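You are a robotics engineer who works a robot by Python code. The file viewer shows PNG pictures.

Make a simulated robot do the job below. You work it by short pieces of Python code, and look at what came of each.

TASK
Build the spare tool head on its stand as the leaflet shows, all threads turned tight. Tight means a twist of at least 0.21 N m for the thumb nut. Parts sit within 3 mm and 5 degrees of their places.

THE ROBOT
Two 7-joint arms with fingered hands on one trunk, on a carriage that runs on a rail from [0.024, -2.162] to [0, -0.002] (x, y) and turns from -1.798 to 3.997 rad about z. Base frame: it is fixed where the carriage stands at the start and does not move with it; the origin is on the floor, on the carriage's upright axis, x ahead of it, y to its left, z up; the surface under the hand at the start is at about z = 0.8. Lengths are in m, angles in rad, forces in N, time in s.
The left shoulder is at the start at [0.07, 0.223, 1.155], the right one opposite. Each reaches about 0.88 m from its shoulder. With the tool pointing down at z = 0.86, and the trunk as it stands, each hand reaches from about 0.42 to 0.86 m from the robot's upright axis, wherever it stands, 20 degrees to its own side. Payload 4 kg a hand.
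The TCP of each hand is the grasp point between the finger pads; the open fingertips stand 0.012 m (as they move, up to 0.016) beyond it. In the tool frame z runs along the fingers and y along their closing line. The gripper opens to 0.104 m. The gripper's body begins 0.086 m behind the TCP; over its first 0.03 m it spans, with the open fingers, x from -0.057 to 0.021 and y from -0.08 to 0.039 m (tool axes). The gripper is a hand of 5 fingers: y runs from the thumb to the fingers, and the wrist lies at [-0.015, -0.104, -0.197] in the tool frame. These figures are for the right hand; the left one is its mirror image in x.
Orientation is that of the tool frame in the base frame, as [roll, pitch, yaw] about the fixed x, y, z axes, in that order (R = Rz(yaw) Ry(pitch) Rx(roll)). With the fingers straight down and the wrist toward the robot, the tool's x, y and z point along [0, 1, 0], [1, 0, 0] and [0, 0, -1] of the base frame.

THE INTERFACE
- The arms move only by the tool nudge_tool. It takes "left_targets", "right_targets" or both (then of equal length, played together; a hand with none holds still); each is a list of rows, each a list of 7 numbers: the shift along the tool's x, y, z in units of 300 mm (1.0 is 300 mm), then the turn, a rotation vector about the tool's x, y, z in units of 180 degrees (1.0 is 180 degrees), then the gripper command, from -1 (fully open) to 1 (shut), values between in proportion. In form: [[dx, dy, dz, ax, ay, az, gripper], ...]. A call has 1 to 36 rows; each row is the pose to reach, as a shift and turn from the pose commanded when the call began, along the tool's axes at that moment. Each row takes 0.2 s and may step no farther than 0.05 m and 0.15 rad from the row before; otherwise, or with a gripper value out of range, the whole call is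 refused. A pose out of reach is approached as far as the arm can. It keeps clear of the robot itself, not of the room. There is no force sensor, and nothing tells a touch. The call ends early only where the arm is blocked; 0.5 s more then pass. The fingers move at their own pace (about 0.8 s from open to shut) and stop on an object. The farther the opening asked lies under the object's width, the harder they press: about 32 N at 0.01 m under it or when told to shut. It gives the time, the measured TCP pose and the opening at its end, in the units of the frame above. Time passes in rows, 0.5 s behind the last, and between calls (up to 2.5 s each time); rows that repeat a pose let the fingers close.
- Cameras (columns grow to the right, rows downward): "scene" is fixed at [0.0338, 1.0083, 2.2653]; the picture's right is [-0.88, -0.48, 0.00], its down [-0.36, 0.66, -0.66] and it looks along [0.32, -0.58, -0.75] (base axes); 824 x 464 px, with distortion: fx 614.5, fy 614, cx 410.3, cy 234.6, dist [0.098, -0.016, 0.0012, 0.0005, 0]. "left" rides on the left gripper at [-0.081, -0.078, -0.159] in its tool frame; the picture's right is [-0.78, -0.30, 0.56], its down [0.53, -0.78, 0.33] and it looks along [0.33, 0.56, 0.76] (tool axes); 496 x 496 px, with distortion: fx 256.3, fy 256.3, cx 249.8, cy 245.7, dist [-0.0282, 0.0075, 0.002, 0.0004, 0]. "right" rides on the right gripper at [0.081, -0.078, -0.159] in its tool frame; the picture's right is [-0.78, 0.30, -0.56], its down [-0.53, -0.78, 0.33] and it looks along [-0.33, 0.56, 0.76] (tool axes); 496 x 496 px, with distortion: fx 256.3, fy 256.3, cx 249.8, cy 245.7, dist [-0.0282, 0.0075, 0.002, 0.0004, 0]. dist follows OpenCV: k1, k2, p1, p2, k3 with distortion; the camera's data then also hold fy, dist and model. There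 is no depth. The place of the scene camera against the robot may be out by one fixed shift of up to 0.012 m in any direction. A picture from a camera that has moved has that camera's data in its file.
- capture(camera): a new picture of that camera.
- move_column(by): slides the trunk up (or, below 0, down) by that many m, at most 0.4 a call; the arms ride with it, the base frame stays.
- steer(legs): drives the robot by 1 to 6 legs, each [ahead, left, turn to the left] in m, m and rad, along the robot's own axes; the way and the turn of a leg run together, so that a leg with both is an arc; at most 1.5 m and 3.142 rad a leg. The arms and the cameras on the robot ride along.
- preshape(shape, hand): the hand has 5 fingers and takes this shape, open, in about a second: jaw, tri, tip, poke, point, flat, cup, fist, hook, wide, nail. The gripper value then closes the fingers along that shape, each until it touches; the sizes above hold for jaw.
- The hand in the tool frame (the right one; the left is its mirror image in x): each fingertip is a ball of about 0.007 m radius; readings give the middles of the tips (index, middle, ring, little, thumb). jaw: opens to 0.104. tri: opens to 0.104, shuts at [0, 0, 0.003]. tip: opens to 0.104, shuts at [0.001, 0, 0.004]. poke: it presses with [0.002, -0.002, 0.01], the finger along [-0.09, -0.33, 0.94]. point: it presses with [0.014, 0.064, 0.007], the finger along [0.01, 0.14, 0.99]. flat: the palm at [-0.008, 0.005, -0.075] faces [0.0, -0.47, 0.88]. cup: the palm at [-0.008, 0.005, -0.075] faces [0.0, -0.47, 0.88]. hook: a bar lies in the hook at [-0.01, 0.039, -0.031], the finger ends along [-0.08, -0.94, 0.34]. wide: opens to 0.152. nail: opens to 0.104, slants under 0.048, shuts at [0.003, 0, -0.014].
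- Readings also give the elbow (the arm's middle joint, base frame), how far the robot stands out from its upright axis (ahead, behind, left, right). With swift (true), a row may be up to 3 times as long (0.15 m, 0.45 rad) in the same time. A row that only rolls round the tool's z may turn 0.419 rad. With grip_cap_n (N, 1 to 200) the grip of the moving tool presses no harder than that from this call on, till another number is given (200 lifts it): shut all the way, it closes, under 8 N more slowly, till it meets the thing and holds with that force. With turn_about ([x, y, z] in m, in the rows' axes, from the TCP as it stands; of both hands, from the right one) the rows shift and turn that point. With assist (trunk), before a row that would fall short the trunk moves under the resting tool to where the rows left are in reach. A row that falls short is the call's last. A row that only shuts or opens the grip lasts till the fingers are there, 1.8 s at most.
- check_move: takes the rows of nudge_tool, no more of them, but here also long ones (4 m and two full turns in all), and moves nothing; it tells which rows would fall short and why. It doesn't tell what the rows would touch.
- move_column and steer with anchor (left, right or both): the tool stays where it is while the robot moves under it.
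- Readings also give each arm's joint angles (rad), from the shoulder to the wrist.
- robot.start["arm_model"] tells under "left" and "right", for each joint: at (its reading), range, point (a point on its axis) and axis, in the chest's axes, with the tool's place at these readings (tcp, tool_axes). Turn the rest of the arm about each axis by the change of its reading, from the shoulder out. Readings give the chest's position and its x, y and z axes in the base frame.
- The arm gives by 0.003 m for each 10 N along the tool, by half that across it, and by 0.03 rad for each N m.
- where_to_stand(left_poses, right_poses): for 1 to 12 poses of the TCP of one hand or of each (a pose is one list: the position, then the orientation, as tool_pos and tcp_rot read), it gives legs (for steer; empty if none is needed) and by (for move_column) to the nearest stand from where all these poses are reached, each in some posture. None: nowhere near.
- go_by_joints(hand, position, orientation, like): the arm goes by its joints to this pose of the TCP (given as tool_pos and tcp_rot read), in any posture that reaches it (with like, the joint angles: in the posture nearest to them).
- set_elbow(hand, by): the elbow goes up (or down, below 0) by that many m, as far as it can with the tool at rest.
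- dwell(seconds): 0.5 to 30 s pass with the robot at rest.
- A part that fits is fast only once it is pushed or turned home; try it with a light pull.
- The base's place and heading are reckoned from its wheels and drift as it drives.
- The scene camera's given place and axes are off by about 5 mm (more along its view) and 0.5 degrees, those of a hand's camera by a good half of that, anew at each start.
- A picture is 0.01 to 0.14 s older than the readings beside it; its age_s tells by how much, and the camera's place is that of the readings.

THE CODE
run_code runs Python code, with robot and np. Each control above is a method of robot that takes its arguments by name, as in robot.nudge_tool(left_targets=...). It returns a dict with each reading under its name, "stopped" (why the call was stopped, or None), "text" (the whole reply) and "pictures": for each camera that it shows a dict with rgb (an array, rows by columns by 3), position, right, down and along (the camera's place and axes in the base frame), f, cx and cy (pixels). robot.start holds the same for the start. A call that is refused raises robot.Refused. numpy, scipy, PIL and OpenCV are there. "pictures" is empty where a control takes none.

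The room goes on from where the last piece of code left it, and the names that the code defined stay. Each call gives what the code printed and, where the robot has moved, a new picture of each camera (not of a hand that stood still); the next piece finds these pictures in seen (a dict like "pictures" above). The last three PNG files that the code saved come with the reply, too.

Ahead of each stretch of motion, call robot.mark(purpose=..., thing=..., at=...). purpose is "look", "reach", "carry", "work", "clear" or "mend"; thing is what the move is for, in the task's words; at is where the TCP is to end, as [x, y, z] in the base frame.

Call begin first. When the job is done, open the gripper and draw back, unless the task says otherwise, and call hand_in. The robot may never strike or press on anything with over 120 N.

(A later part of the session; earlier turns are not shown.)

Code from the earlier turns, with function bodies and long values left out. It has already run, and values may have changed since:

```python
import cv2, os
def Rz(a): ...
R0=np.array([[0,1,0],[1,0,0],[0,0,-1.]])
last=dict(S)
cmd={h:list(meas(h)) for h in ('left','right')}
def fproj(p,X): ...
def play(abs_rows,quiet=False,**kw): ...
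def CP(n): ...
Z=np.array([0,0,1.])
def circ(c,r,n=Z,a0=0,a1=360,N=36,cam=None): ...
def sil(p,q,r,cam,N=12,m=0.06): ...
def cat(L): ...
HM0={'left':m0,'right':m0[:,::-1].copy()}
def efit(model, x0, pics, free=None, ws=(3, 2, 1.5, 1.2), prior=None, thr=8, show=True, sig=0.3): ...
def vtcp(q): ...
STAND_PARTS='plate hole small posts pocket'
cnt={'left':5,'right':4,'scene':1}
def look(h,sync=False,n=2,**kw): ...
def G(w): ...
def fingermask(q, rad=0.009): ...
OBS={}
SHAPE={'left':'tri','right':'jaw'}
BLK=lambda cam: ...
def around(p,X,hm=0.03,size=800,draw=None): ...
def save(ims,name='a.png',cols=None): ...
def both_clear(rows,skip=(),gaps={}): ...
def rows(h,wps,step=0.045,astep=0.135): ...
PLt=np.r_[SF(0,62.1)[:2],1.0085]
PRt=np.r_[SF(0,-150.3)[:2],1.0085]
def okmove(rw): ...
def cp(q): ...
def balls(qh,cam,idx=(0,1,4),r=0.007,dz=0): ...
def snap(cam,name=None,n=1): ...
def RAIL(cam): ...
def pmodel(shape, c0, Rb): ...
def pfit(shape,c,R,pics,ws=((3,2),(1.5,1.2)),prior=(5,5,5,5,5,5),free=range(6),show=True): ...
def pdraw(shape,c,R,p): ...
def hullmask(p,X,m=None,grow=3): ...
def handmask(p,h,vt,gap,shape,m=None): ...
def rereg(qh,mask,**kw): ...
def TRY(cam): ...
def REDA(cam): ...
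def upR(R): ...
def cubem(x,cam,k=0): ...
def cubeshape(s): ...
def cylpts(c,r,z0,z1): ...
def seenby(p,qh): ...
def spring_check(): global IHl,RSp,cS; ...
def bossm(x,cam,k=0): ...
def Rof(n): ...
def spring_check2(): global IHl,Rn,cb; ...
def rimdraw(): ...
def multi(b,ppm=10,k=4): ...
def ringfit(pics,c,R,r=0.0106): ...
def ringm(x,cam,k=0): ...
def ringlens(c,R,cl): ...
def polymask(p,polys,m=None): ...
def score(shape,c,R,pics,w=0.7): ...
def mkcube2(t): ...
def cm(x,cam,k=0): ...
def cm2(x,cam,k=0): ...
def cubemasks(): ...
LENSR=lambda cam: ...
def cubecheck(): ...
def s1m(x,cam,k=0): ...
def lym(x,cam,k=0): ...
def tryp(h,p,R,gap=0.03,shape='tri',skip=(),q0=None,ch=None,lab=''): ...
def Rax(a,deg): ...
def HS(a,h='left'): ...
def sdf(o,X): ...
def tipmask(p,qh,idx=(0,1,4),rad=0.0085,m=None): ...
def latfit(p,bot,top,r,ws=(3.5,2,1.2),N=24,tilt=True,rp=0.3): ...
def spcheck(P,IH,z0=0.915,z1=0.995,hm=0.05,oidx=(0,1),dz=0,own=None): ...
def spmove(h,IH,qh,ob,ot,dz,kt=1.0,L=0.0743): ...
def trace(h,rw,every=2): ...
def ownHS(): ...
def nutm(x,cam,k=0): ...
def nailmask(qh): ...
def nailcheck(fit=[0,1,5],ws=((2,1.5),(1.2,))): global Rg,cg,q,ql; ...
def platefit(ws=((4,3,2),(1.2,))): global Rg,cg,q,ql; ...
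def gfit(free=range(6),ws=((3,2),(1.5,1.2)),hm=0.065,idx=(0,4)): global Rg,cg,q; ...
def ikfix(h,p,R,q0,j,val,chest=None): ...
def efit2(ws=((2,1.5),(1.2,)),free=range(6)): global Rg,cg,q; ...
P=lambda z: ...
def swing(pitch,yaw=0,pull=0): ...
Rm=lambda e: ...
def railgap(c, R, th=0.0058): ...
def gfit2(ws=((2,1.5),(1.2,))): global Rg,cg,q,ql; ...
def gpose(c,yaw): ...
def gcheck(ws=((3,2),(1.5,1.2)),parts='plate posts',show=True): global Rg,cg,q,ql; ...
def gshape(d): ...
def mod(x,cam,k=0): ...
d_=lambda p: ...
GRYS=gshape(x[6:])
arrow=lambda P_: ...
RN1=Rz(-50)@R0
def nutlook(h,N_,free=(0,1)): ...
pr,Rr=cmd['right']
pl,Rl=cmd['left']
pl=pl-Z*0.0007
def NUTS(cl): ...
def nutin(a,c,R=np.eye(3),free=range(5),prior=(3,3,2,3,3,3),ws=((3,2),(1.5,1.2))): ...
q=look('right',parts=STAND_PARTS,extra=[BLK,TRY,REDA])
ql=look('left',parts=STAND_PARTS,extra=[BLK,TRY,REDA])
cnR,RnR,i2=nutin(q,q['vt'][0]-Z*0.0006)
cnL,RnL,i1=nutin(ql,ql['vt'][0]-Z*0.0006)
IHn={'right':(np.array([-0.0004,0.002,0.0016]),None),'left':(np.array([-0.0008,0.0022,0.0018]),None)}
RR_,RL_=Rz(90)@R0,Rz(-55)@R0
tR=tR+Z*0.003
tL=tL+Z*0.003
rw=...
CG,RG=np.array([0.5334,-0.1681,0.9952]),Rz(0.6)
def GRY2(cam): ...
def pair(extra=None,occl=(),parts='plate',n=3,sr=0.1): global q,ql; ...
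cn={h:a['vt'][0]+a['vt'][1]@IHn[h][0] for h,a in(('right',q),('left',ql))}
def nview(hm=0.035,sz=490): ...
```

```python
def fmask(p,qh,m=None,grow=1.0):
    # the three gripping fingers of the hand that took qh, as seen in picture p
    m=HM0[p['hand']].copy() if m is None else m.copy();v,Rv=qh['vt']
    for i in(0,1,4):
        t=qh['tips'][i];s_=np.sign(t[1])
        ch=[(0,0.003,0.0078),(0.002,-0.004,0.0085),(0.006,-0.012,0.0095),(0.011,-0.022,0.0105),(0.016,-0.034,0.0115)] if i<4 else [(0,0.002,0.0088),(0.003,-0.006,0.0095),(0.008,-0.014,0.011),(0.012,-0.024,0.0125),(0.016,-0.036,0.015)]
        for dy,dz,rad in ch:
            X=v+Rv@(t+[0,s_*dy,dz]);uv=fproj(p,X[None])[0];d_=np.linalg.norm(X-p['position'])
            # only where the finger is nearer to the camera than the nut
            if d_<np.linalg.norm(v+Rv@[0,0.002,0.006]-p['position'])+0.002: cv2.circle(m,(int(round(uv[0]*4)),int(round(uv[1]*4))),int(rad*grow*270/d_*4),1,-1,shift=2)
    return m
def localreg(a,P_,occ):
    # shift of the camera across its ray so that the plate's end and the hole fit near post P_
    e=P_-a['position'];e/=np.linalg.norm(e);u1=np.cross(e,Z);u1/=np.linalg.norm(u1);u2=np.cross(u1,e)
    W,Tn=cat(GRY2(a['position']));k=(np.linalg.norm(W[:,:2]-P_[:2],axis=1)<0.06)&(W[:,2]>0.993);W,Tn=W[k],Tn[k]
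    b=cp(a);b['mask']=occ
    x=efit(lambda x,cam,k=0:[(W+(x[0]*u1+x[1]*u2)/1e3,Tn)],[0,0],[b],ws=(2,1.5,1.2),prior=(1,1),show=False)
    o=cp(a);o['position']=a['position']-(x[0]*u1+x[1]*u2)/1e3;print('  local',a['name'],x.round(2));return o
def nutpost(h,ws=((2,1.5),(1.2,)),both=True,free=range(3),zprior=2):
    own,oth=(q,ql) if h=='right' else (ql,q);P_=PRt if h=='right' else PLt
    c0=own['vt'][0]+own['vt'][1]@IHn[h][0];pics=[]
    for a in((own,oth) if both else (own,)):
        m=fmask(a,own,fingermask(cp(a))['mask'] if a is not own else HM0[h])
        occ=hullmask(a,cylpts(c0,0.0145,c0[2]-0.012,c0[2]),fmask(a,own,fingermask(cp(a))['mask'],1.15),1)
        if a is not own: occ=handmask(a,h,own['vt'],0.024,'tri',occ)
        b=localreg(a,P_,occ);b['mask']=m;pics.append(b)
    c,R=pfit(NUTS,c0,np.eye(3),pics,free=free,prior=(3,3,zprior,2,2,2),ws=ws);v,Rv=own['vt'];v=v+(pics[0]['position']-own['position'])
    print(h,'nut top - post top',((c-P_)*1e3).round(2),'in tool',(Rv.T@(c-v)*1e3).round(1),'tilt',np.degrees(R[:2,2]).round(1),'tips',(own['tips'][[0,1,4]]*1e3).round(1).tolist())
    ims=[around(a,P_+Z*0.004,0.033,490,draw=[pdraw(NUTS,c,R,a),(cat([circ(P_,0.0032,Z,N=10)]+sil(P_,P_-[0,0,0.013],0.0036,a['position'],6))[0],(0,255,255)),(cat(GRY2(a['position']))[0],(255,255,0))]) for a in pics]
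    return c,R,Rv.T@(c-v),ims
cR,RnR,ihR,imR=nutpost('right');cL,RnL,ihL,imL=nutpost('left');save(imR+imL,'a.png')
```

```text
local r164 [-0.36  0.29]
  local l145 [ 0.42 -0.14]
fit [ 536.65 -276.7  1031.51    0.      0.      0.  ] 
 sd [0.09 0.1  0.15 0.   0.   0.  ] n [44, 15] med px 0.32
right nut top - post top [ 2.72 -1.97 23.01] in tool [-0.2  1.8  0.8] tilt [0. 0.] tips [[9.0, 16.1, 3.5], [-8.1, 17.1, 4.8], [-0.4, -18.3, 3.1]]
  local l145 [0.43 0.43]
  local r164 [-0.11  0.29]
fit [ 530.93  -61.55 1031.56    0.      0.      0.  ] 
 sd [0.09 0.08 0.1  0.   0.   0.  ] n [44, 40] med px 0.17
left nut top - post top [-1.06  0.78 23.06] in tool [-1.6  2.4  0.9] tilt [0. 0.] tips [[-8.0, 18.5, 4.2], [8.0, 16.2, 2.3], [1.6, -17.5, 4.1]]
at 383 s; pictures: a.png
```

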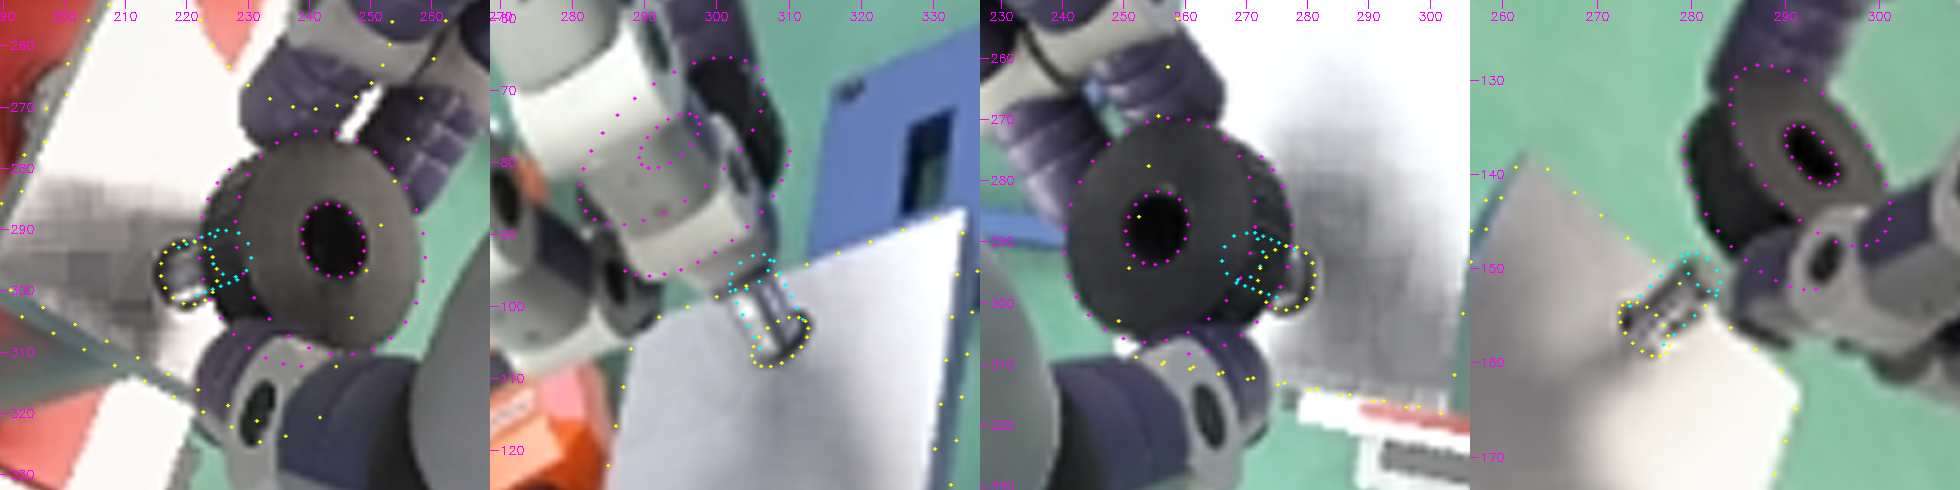

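```python
IHn={'right':(ihR,None),'left':(ihL,None)}
TP={'right':np.array([0.5342,-0.27455,1.0085]),'left':np.array([0.53215,-0.06205,1.0085])}
rw={}
for h,c in(('right',cR),('left',cL)):
    p,R=cmd[h];d_=TP[h]+Z*0.015-c;rw[h]=rows(h,[(p+d_*[1,1,0.5],R,None),(p+d_,R,None)])
play(rw)
def npair(hs=('right','left'),**kw):
    global cR,cL,ihR,ihL
    occ=[cylpts(TP[h],0.016,cmd[h][0][2]-0.014,cmd[h][0][2]+0.001) for h in('right','left')]
    pair(occl=occ);ims=[]
    for h in hs:
        c,R,ih,im=nutpost(h,**kw);ims+=im;print('   vs target',((c-TP[h])*1e3).round(2))
        if h=='right': cR,ihR=c,ih
        else: cL,ihL=c,ih
    save(ims,'a.png')
npair(zprior=0.7)
```

```text
right pos [ 0.5302 -0.2759  1.0268] err mm [-0.9 -1.4  1.2] rot err deg [0.09 0.11 0.19] gap 0.0189 t 383.5
left pos [ 0.5313 -0.0622  1.0231] err mm [-1.3 -1.7 -2.6] rot err deg [ 0.01 -0.06 -0.12] gap 0.021 t 383.5
r165 reg: leaf 27 edges 243 med px 0.18 d mm [ 2.9 -0.3 -0.4] sd [0.11 0.15 0.14]
  vis tcp [ 532.7 -276.1 1025.5] vis-cmd [ 1.6 -1.6 -0.1] [0.2  0.12 0.22]
l146 reg: leaf 1 edges 369 med px 0.27 d mm [-0.5 -0.3  2.3] sd [0.12 0.13 0.14]
  vis tcp [ 532.3  -59.8 1024.1] vis-cmd [-0.3  0.8 -1.6] [ 0.11  0.15 -0.02]
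  local r165 [-0.47  0.36]
  local l146 [ 0.17 -0.24]
fit [ 532.85 -274.94 1024.77    0.      0.      0.  ] 
 sd [0.11 0.11 0.19 0.   0.   0.  ] n [43, 11] med px 0.33
right nut top - post top [-1.08 -0.21 16.27] in tool [-0.1  1.8  0.5] tilt [0. 0.] tips [[9.0, 16.1, 3.5], [-8.1, 17.1, 4.8], [-0.4, -18.3, 3.1]]
   vs target [-1.35 -0.39 16.27]
  local l146 [0.57 0.53]
  local r165 [-0.05  0.2 ]
fit [ 532.18  -62.19 1022.71    0.      0.      0.  ] 
 sd [0.09 0.09 0.1  0.   0.   0.  ] n [40, 40] med px 0.19
left nut top - post top [ 0.19  0.14 14.21] in tool [-1.6  2.6  1.1] tilt [0. 0.] tips [[-8.0, 18.5, 4.2], [8.0, 16.2, 2.3], [1.6, -17.5, 4.1]]
   vs target [ 0.03 -0.14 14.21]
at 384 s; pictures: scene, right, left, a.png
```

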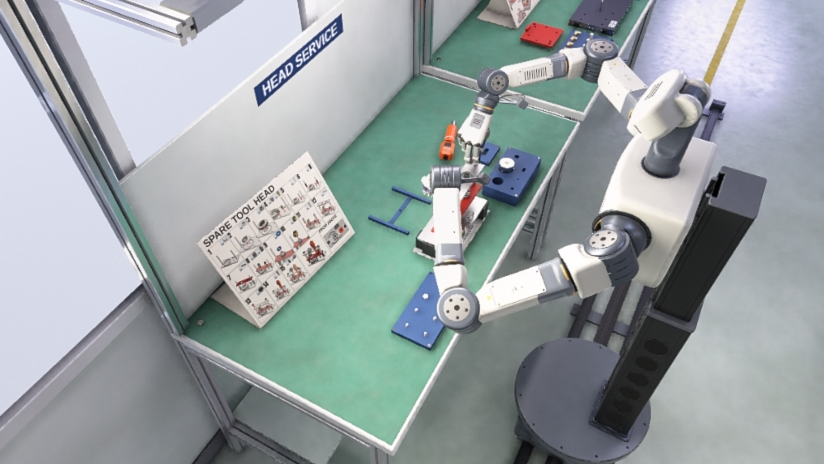

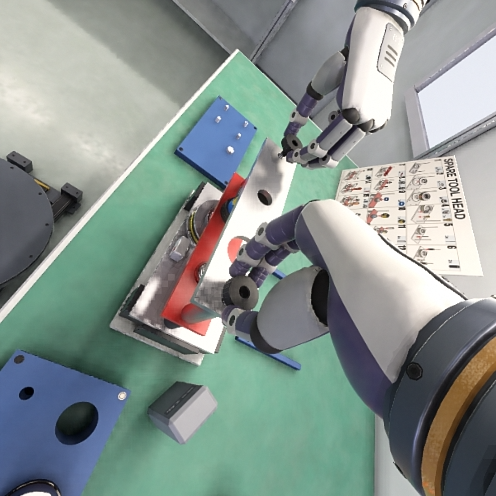

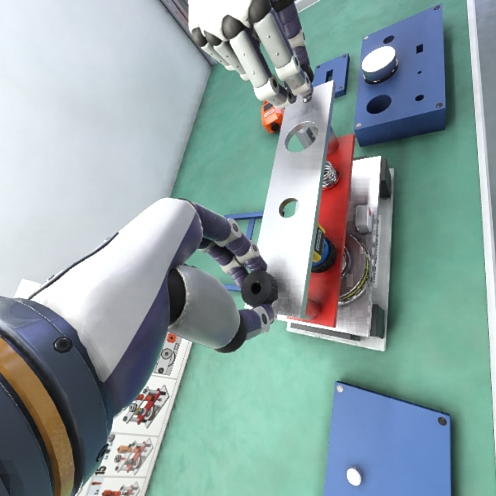

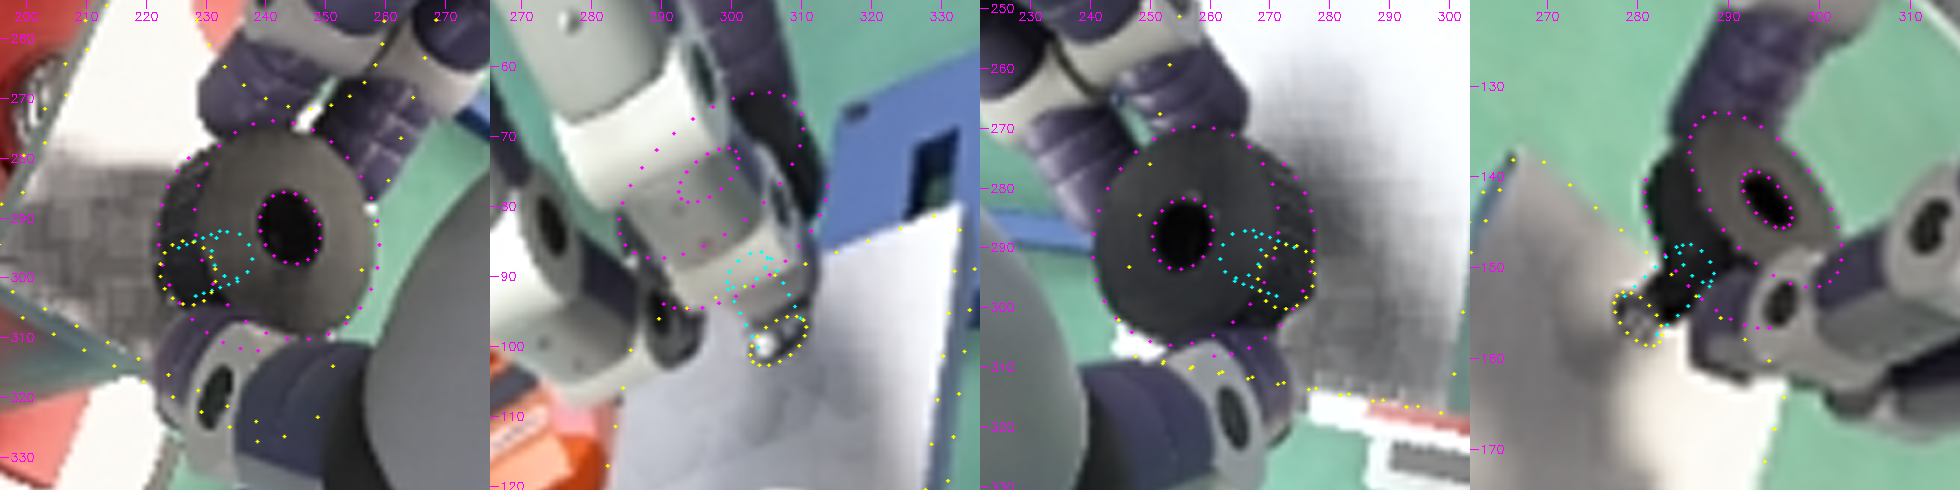

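```python
pr,Rr=cmd['right'];pl,Rl=cmd['left']
play({'right':[(pr+[0.0011,0.0003,-0.001],Rr,1.0),(pr+[0.0011,0.0003,-0.002],Rr,1.0)],'left':[(pl-Z*0.0015,Rl,1.0),(pl-Z*0.003,Rl,1.0)]})
npair(zprior=0.7)
```

```text
right pos [ 0.532  -0.2748  1.024 ] err mm [-0.2 -0.6  0.4] rot err deg [0.09 0.11 0.19] gap 0.0189 t 384.2
left pos [ 0.5332 -0.0631  1.0221] err mm [ 0.6 -2.6 -0.6] rot err deg [ 0.01 -0.06 -0.12] gap 0.0209 t 384.2
r166 reg: leaf 30 edges 229 med px 0.2 d mm [ 1.7 -0.4 -1.8] sd [0.12 0.15 0.15]
  vis tcp [ 533.9 -275.5 1023.1] vis-cmd [ 1.7 -1.2 -0.5] [0.21 0.15 0.22]
l147 reg: leaf 1 edges 358 med px 0.27 d mm [0.6 0.3 0.5] sd [0.13 0.12 0.15]
  vis tcp [ 532.6  -59.5 1021.7] vis-cmd [-0.   1.1 -1.1] [ 0.05  0.07 -0.04]
  local r166 [-0.37  0.33]
  local l147 [ 0.3  -0.15]
fit [ 534.51 -273.9  1021.71    0.      0.      0.  ] 
 sd [0.09 0.1  0.16 0.   0.   0.  ] n [43, 13] med px 0.31
right nut top - post top [ 0.57  0.83 13.21] in tool [-0.5  2.1  1.2] tilt [0. 0.] tips [[9.0, 16.1, 3.5], [-8.1, 17.1, 4.8], [-0.4, -18.3, 3.1]]
   vs target [ 0.31  0.65 13.21]
  local l147 [0.17 0.49]
  local r166 [0.19 0.05]
fit [ 532.04  -62.21 1020.59    0.      0.      0.  ] 
 sd [0.1  0.1  0.11 0.   0.   0.  ] n [40, 40] med px 0.21
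left nut top - post top [ 0.05  0.12 12.09] in tool [-1.8  2.3  0.8] tilt [0. 0.] tips [[-8.0, 18.5, 4.2], [9.1, 15.2, 1.9], [0.8, -16.5, 3.4]]
   vs target [-0.11 -0.16 12.09]
at 384 s; pictures: scene, a.png
```

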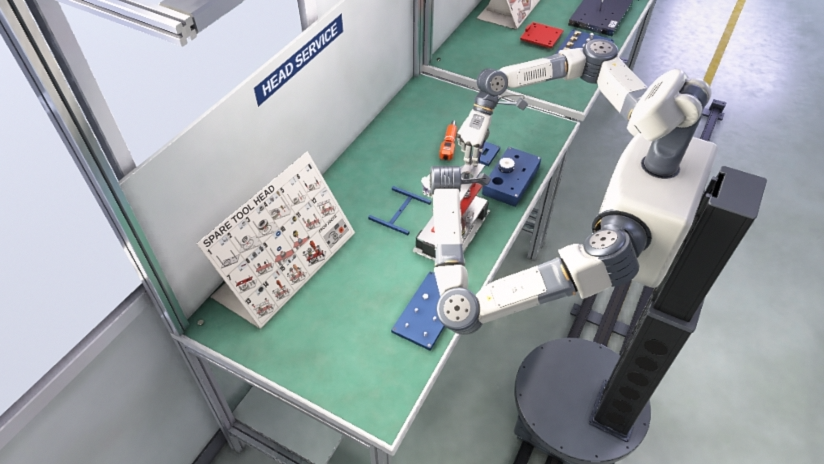

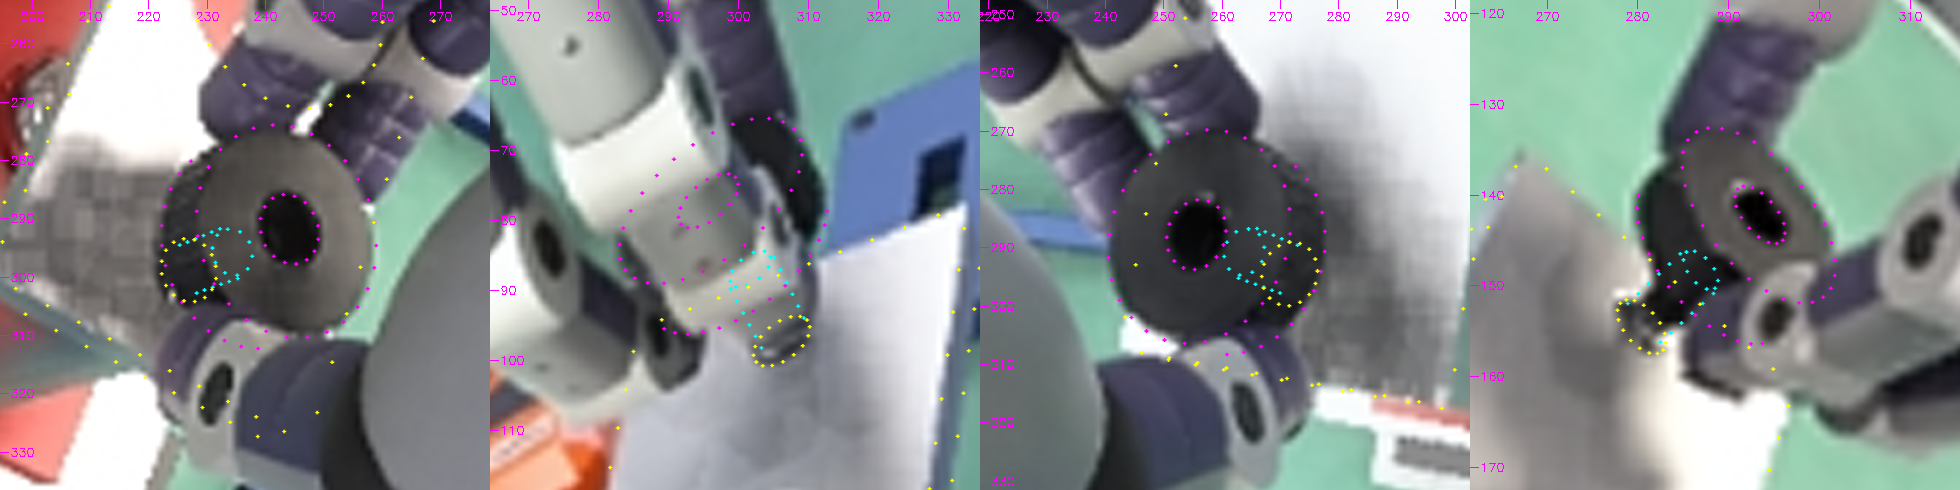

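```python
pr,Rr=cmd['right'];pl,Rl=cmd['left']
play({'right':[(pr-Z*0.0015,Rr,1.0),(pr-Z*0.003,Rr,1.0)],'left':[(pl-Z*0.001,Rl,1.0),(pl-Z*0.002,Rl,1.0)]})
npair(zprior=0.7)
```

```text
right pos [ 0.5324 -0.2756  1.0192] err mm [ 0.2 -1.4 -1.4] rot err deg [-0.03  0.11  0.19] gap 0.0189 t 385.0
left pos [ 0.5329 -0.0623  1.02  ] err mm [ 0.3 -1.8 -0.7] rot err deg [ 0.01 -0.06 -0.12] gap 0.0209 t 385.0
r167 reg: leaf 30 edges 224 med px 0.18 d mm [ 1.2 -0.  -2.1] sd [0.11 0.14 0.14]
  vis tcp [ 534.4 -275.7 1018.8] vis-cmd [ 2.2 -1.4 -1.8] [0.17 0.15 0.22]
l148 reg: leaf 1 edges 356 med px 0.25 d mm [ 0.6 -0.7  1.6] sd [0.12 0.12 0.15]
  vis tcp [ 533.   -59.6 1020.1] vis-cmd [ 0.4  1.  -0.6] [ 0.04  0.08 -0.05]
  local r167 [-0.35  0.31]
  local l148 [ 0.23 -0.19]
fit [ 534.59 -274.37 1017.95    0.      0.      0.  ] 
 sd [0.1  0.11 0.17 0.   0.   0.  ] n [43, 12] med px 0.36
right nut top - post top [0.66 0.36 9.45] in tool [-0.2  1.7  0.7] tilt [0. 0.] tips [[9.0, 16.1, 3.5], [-8.1, 17.1, 4.8], [0.9, -18.7, 3.3]]
   vs target [0.39 0.18 9.45]
  local l148 [0.23 0.51]
  local r167 [ 0.12 -0.02]
fit [ 532.28  -62.26 1019.21    0.      0.      0.  ] 
 sd [0.1  0.09 0.11 0.   0.   0.  ] n [41, 38] med px 0.17
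left nut top - post top [ 0.28  0.07 10.71] in tool [-2.   2.3  0.7] tilt [0. 0.] tips [[-8.0, 18.5, 4.2], [9.1, 15.2, 1.9], [0.8, -16.5, 3.4]]
   vs target [ 0.13 -0.21 10.71]
at 385 s; pictures: scene, right, a.png
```

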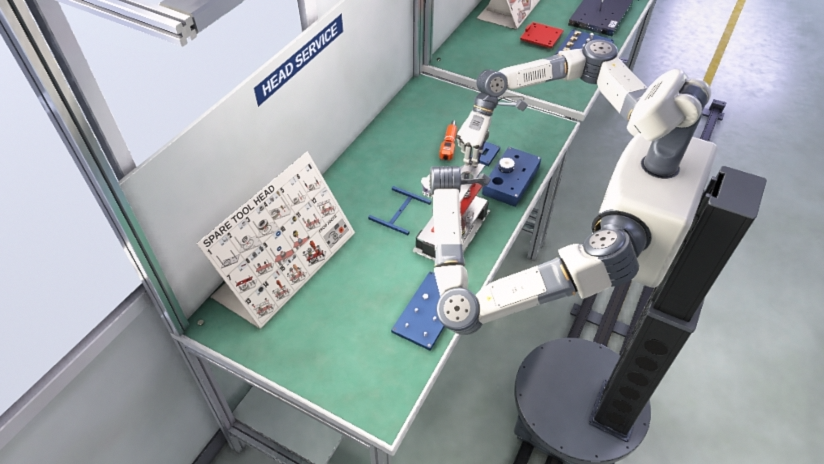

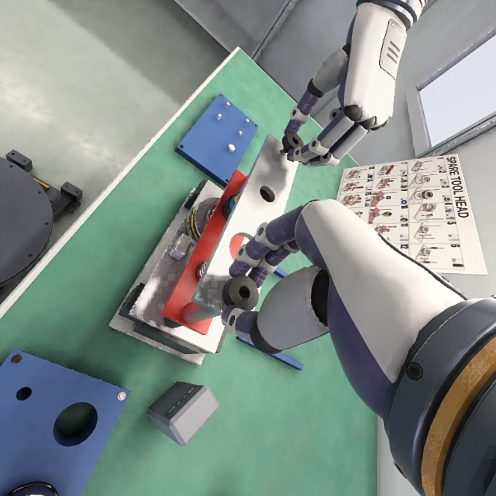

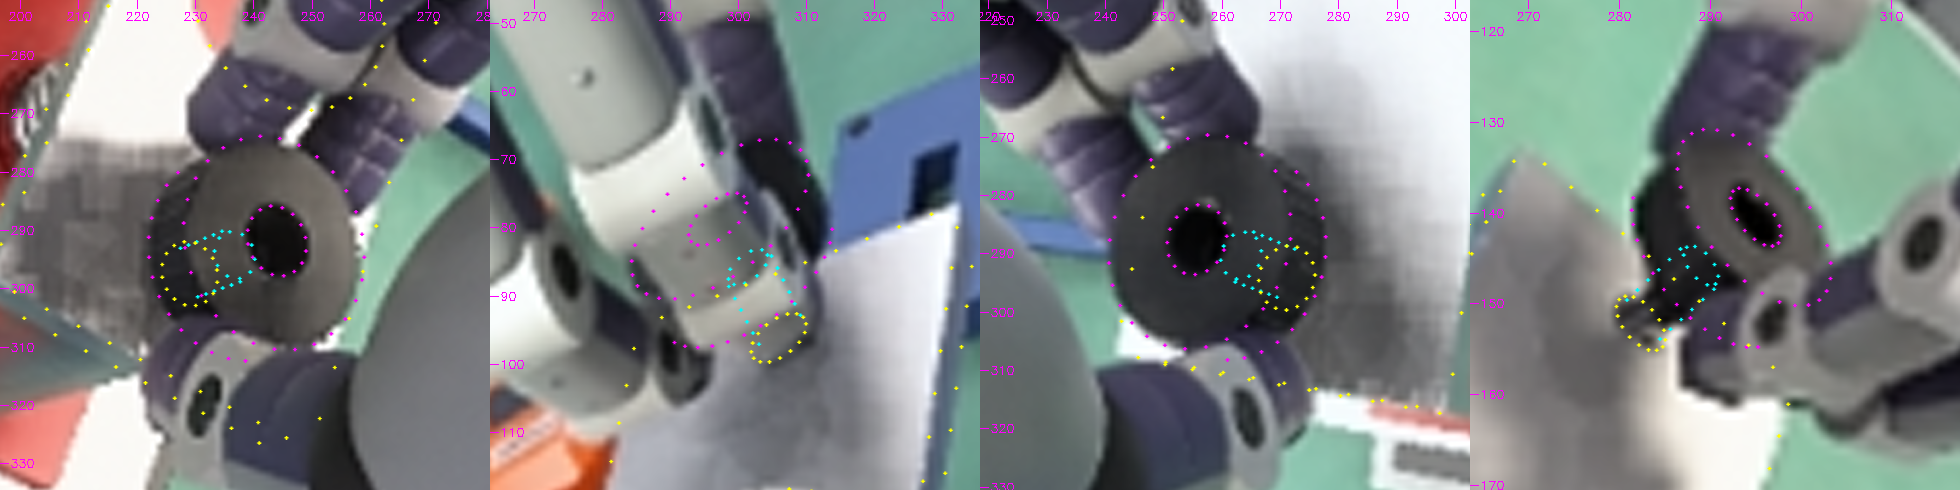

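```python
pr,Rr=cmd['right'];pl,Rl=cmd['left']
play({'right':[(pr+[-0.0002,0,-0.0015],Rr,1.0),(pr+[-0.0002,0,-0.003],Rr,1.0)],'left':[(pl-Z*0.002,Rl,1.0),(pl-Z*0.004,Rl,1.0)]})
npair(zprior=0.7)
```

```text
right pos [ 0.5324 -0.2759  1.0166] err mm [ 0.4 -1.7 -1. ] rot err deg [-0.03  0.11  0.19] gap 0.0191 t 385.8
left pos [ 0.5332 -0.061   1.0159] err mm [ 0.6 -0.5 -0.8] rot err deg [-0.04 -0.1  -0.12] gap 0.0209 t 385.8
r168 reg: leaf 34 edges 224 med px 0.2 d mm [ 1.1 -0.6 -1.2] sd [0.11 0.15 0.15]
  vis tcp [ 534.1 -276.3 1016.2] vis-cmd [ 2.1 -2.  -1.4] [0.15 0.12 0.21]
l149 reg: leaf 1 edges 353 med px 0.25 d mm [1.5 1.1 0.8] sd [0.12 0.13 0.13]
  vis tcp [ 533.3  -58.9 1016.3] vis-cmd [ 0.7  1.7 -0.5] [ 0.02  0.07 -0.  ]
  local r168 [-0.41  0.29]
  local l149 [0.43 0.06]
fit [ 534.48 -275.11 1015.32    0.      0.      0.  ] 
 sd [0.12 0.12 0.19 0.   0.   0.  ] n [43, 12] med px 0.32
right nut top - post top [ 0.55 -0.38  6.82] in tool [-0.3  1.6  0.7] tilt [0. 0.] tips [[9.0, 16.1, 3.5], [-8.1, 17.1, 4.8], [0.9, -18.7, 3.3]]
   vs target [ 0.28 -0.56  6.82]
  local l149 [0.27 0.49]
  local r168 [-0.27  0.27]
fit [ 532.96  -61.48 1014.95    0.      0.      0.  ] 
 sd [0.1  0.09 0.11 0.   0.   0.  ] n [42, 40] med px 0.2
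left nut top - post top [0.97 0.86 6.45] in tool [-1.7  2.4  1. ] tilt [0. 0.] tips [[-8.0, 18.5, 4.2], [9.1, 15.2, 1.9], [-0.2, -18.4, 3.0]]
   vs target [0.81 0.57 6.45]
at 386 s; pictures: scene, left, a.png
```

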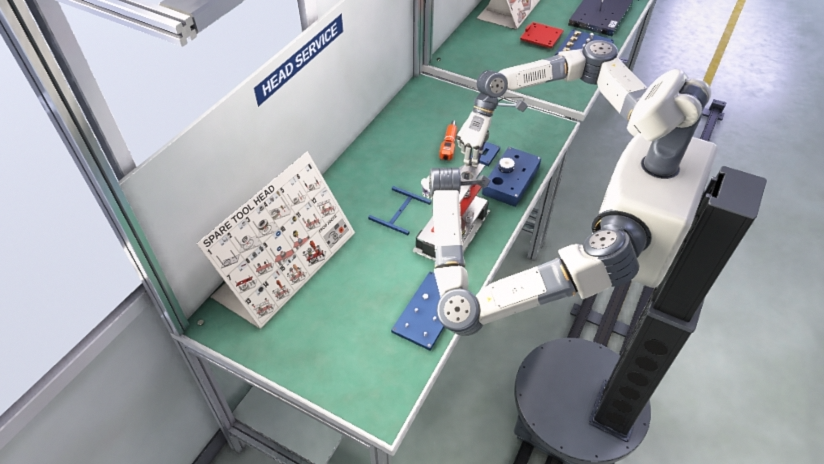

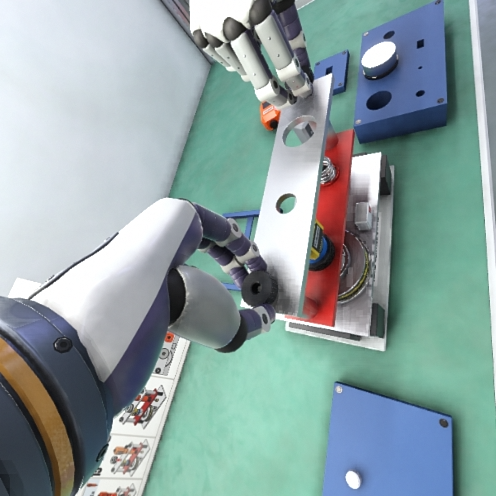

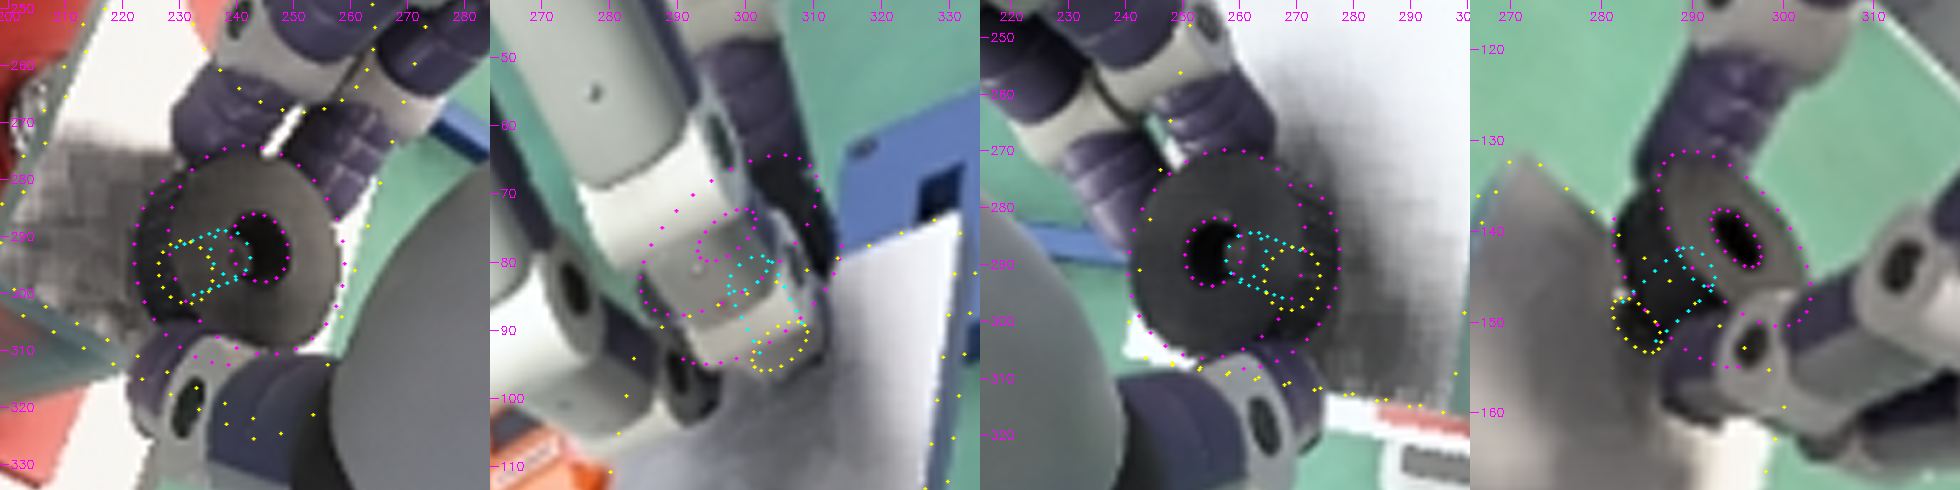

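```python
pr,Rr=cmd['right'];pl,Rl=cmd['left']
play({'right':[(pr+[-0.0002,0.0003,-0.002],Rr,1.0),(pr+[-0.0002,0.0004,-0.004],Rr,1.0)],'left':[(pl+[-0.0004,-0.0003,-0.002],Rl,1.0),(pl+[-0.0006,-0.0004,-0.0036],Rl,1.0)]})
npair(zprior=0.7)
```

```text
right pos [ 0.532  -0.2759  1.0156] err mm [ 0.2 -2.1  2. ] rot err deg [ 0.09 -0.11  0.07] gap 0.0192 t 386.4
left pos [ 0.5337 -0.06    1.0145] err mm [1.7 0.9 1.4] rot err deg [-0.09 -0.13 -0.01] gap 0.0214 t 386.4
r169 reg: leaf 31 edges 220 med px 0.19 d mm [ 2.1 -0.2 -1.5] sd [0.11 0.14 0.15]
  vis tcp [ 533.6 -276.  1015.4] vis-cmd [ 1.8 -2.1  1.8] [ 0.29 -0.08  0.09]
l150 reg: leaf 1 edges 353 med px 0.25 d mm [-0.2  0.2 -0. ] sd [0.12 0.11 0.14]
  vis tcp [ 533.1  -59.1 1015.5] vis-cmd [1.1 1.8 2.4] [-0.04 -0.11  0.02]
  local r169 [-0.22  0.15]
  local l150 [ 0.36 -0.12]
fit [ 534.69 -275.08 1014.86    0.      0.      0.  ] 
 sd [0.11 0.11 0.17 0.   0.   0.  ] n [41, 12] med px 0.39
right nut top - post top [ 0.76 -0.35  6.36] in tool [-1.   1.1  0.5] tilt [0. 0.] tips [[9.3, 14.8, 3.9], [-8.6, 16.9, 3.8], [0.9, -18.7, 3.3]]
   vs target [ 0.49 -0.53  6.36]
  local l150 [0.07 0.53]
  local r169 [0.03 0.23]
fit [ 532.9   -61.51 1015.01    0.      0.      0.  ] 
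 sd [0.1 0.1 0.1 0.  0.  0. ] n [37, 38] med px 0.19
left nut top - post top [0.91 0.83 6.51] in tool [-1.3  2.2  0.2] tilt [0. 0.] tips [[-8.0, 18.5, 4.2], [9.1, 15.2, 1.9], [-0.3, -16.2, 2.8]]
   vs target [0.75 0.54 6.51]
at 386 s; pictures: scene, a.png
```

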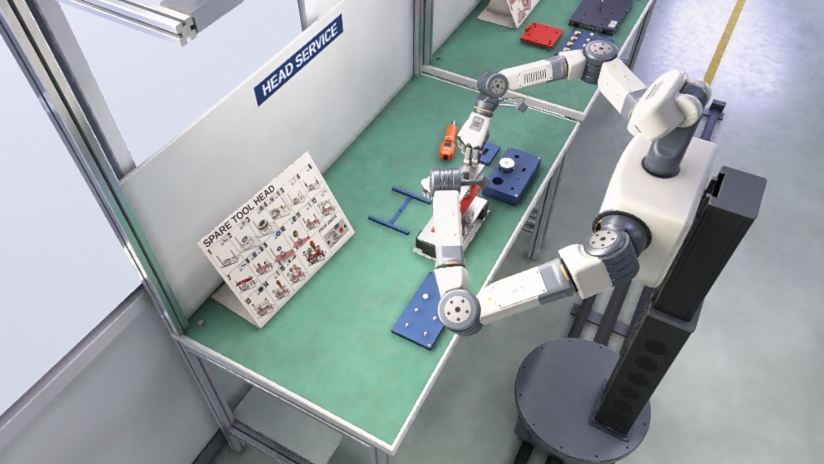

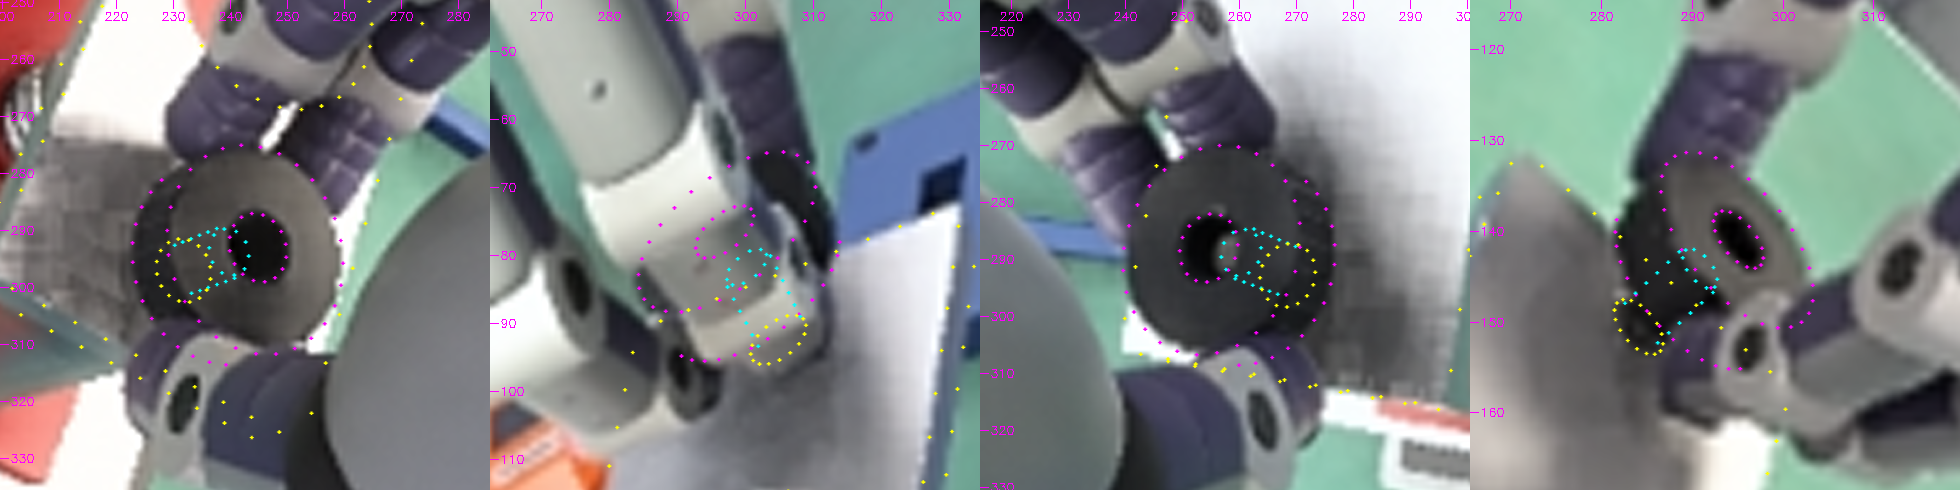

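```python
def psi(h): R=cmd[h][1];return np.degrees(np.arctan2(R[1,1],R[0,1]))
IHN={'right':np.array([-0.0005,0.0015,0]),'left':np.array([-0.0015,0.0022,0])}
PIV={h:cmd[h][0]+cmd[h][1]@IHN[h] for h in IHN};print(PIV,psi('right'),psi('left'))
def arc(h,a0,a1,n,z0,z1,g,piv=None):
    out=[]
    for i in range(1,n+1):
        t=i/n;a=a0+(a1-a0)*t;R=Rz(a)@R0;c=np.r_[(piv(h,a) if piv else PIV[h][:2]),z0+(z1-z0)*t]
        out.append((c-R@IHN[h],R,g))
    return out
zr,zl=PIV['right'][2],PIV['left'][2]
rw={'right':arc('right',90,-40,8,zr,zr,1.0),'left':arc('left',-55,-130,8,zl,zl,1.0)}
both_clear(rw,skip=('postR','postL','grey','silR','silL'),gaps={'right':0.022,'left':0.022});okmove(rw)
```

```text
{'right': array([ 0.5323, -0.2724,  1.0136]), 'left': array([ 0.532 , -0.0636,  1.0131])} 89.99999999999999 -55.0
rows {'right': 8, 'left': 8} [(27.3, 'left', 'cube', 'middle', 6), (59.4, 'left', 'lenstop', 'middle', 6), (62.2, 'left', 'other camera', 'palm', 7), (62.2, 'right', 'other palm', 'camera', 7), (64.0, 'right', 'spring', 'index', 1), (65.0, 'left', 'bluering', 'middle', 6), (72.8, 'left', 'lens', 'middle', 6)] {'right': 0, 'left': 0} {'right': [1.7, 0.5, -1.8, 1.9, 1.1, -1.8, 2.1], 'left': [1.2, 0.4, -1.0, 1.3, 1.8, -1.8, -1.4]}
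every row is in reach
at 386 s; pictures: scene
```

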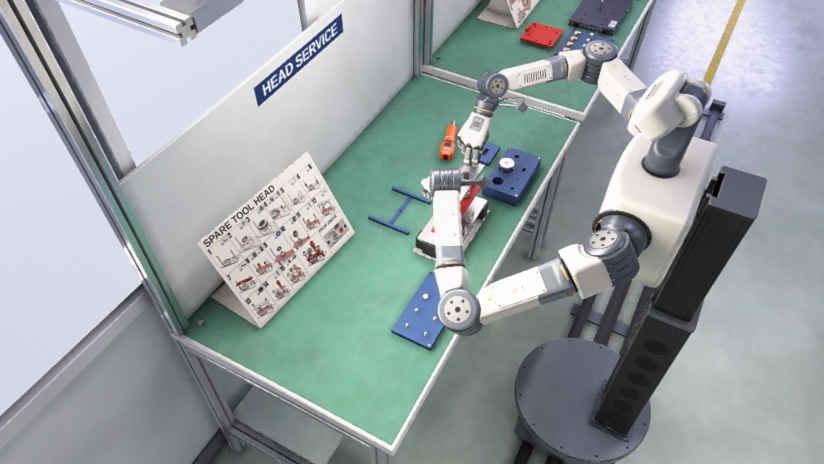

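```python
PV={'right':[(-40,np.array([0.5338,-0.2738])),(90,PIV['right'][:2].copy())],'left':[(-130,PIV['left'][:2].copy()),(-55,PIV['left'][:2].copy())]}
def piv(h,a):
    A=[k for k,v in PV[h]];V=np.array([v for k,v in PV[h]]);return np.array([np.interp(a,A,V[:,0]),np.interp(a,A,V[:,1])])
rw={'right':arc('right',90,-40,9,zr,zr,1.0,piv),'left':arc('left',-55,-130,9,zl,zl,1.0,piv)}
robot.mark(purpose='work',thing='thumb nuts',at=rw['right'][-1][0].tolist())
play(rw,grip_cap_n=16)
npair(zprior=0.7)
```

```text
right pos [ 0.533  -0.275   1.0139] err mm [ 0.  -2.6  0.3] rot err deg [ 0.12 -0.22  0.  ] gap 0.0197 t 388.7
left pos [ 0.5345 -0.0638  1.0147] err mm [-0.1 -0.9  1.6] rot err deg [-0.34 -0.09 -0.18] gap 0.0215 t 388.7
r170 reg: leaf 0 edges 207 med px 0.23 d mm [2.9 1.5 0.6] sd [0.1  0.16 0.17]
  vis tcp [ 533.5 -273.3 1016.5] vis-cmd [ 0.6 -0.9  2.9] [ 0.38  0.13 -0.09]
l151 reg: leaf 0 edges 191 med px 0.22 d mm [ 1.1  1.2 -2.5] sd [0.28 0.15 0.26]
  vis tcp [ 536.1  -62.2 1011.9] vis-cmd [ 1.5  0.8 -1.3] [-0.58 -0.2  -0.14]
  local r170 [0.33 0.06]
  local l151 [0. 0.]
fit [ 535.36 -274.93 1015.99    0.      0.      0.  ] 
 sd [0.1  0.36 0.54 0.   0.   0.  ] n [40, 0] med px 0.24
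right nut top - post top [ 1.42 -0.2   7.49] in tool [-0.3  2.2  0.5] tilt [0. 0.] tips [[8.8, 15.7, 4.3], [-8.2, 17.4, 3.7], [0.6, -18.5, 3.7]]
   vs target [ 1.16 -0.38  7.49]
  local l151 [-0.21  0.29]
  local r170 [0. 0.]
fit [ 532.93  -63.65 1011.07    0.      0.      0.  ] 
 sd [0.12 0.36 0.51 0.   0.   0.  ] n [40, 0] med px 0.2
left nut top - post top [ 0.94 -1.31  2.57] in tool [-1.1  3.2  0.6] tilt [0. 0.] tips [[-8.8, 18.5, 3.5], [10.5, 15.8, 2.8], [-0.3, -16.2, 2.8]]
   vs target [ 0.78 -1.6   2.57]
at 389 s; pictures: scene, right, left, a.png
```

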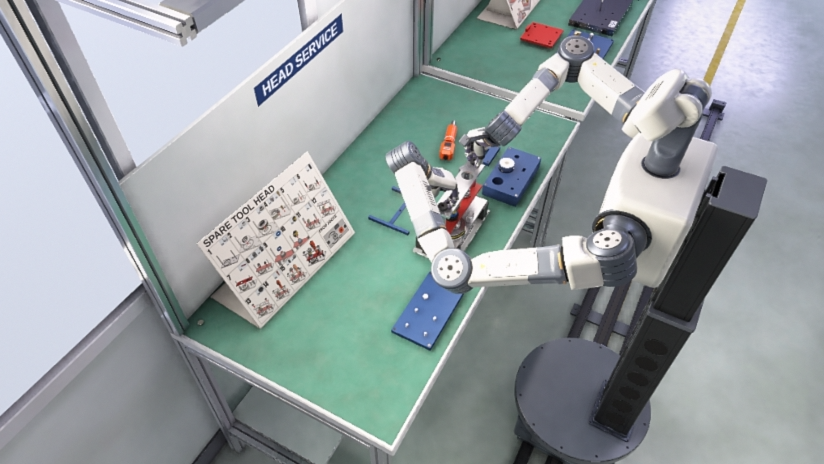

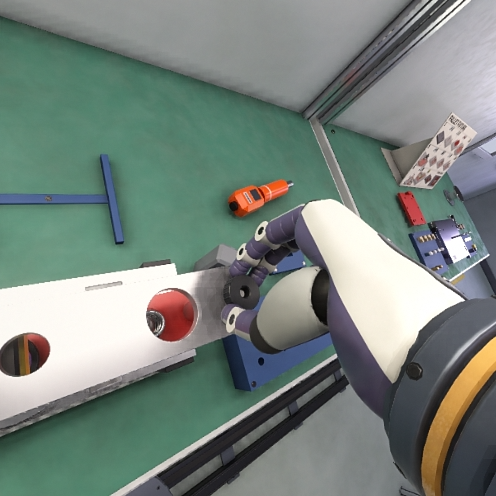

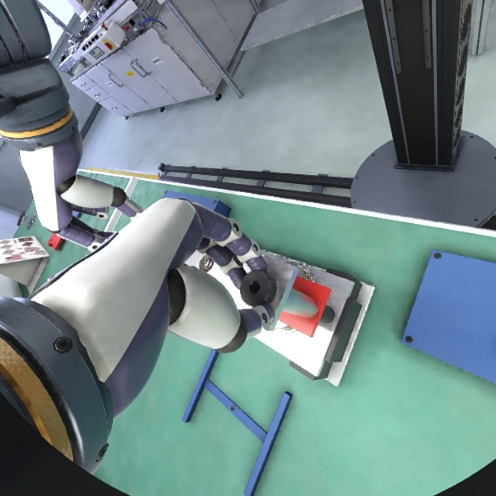

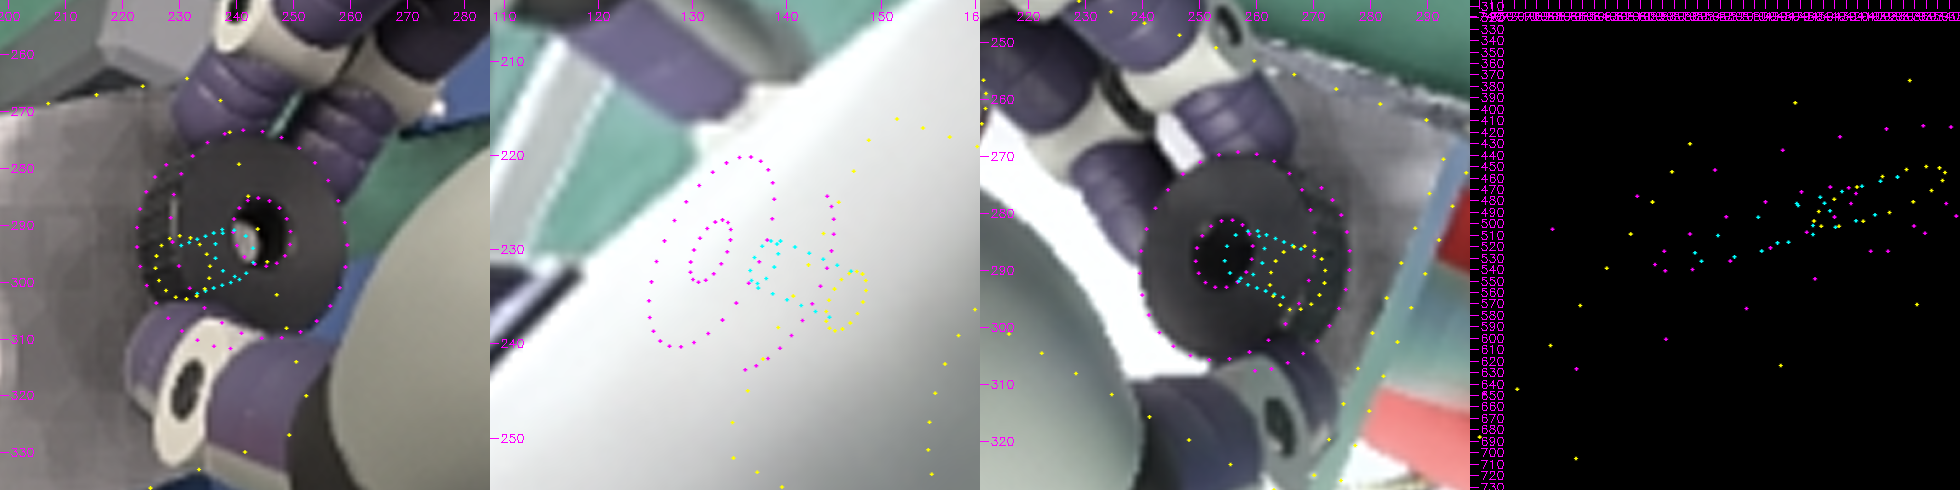

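```python
PV={'right':[(-40,np.array([0.5338,-0.2738])),(90,np.array([0.5323,-0.2724]))],'left':[(-130,np.array([0.5315,-0.0630])),(-55,np.array([0.5318,-0.0636]))]}
GO,GC=G(0.035),1.0
RNG={'right':(130,-40),'left':(-2,-130)}
def back(h,z0,z1,a_from=None,n=8):
    a1,a0=RNG[h];a0=a0 if a_from is None else a_from
    return arc(h,a0,a0,1,z0,z0,GO,piv)+arc(h,a0,a1,n,z0,z1,GO,piv)
def fwd(h,z0,z1,n=9,a_to=None):
    a0,a1=RNG[h];a1=a1 if a_to is None else a_to
    return arc(h,a0,a0,1,z0,z0,GC,piv)+arc(h,a0,a1,n,z0,z1,GC,piv)
rw={'right':back('right',zr,1.014)+fwd('right',1.014,1.0132),'left':back('left',zl,1.014)+fwd('left',1.014,1.0132)}
both_clear(rw,skip=('postR','postL','grey','silR','silL'),gaps={'right':0.035,'left':0.035});okmove(rw)
```

```text
rows {'right': 19, 'left': 19} [(24.2, 'left', 'cube', 'middle', 1), (57.4, 'left', 'lenstop', 'middle', 1), (62.2, 'left', 'other camera', 'palm', 18), (62.2, 'right', 'other palm', 'camera', 18), (63.0, 'right', 'spring', 'index', 13), (63.5, 'left', 'bluering', 'middle', 1), (71.8, 'left', 'lens', 'middle', 1)] {'right': 0, 'left': 0} {'right': [1.8, 0.5, -1.8, 1.9, 1.1, -1.7, 2.1], 'left': [1.2, 0.4, -1.0, 1.3, 1.8, -1.8, -1.4]}
every row is in reach
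at 389 s; pictures: scene
```

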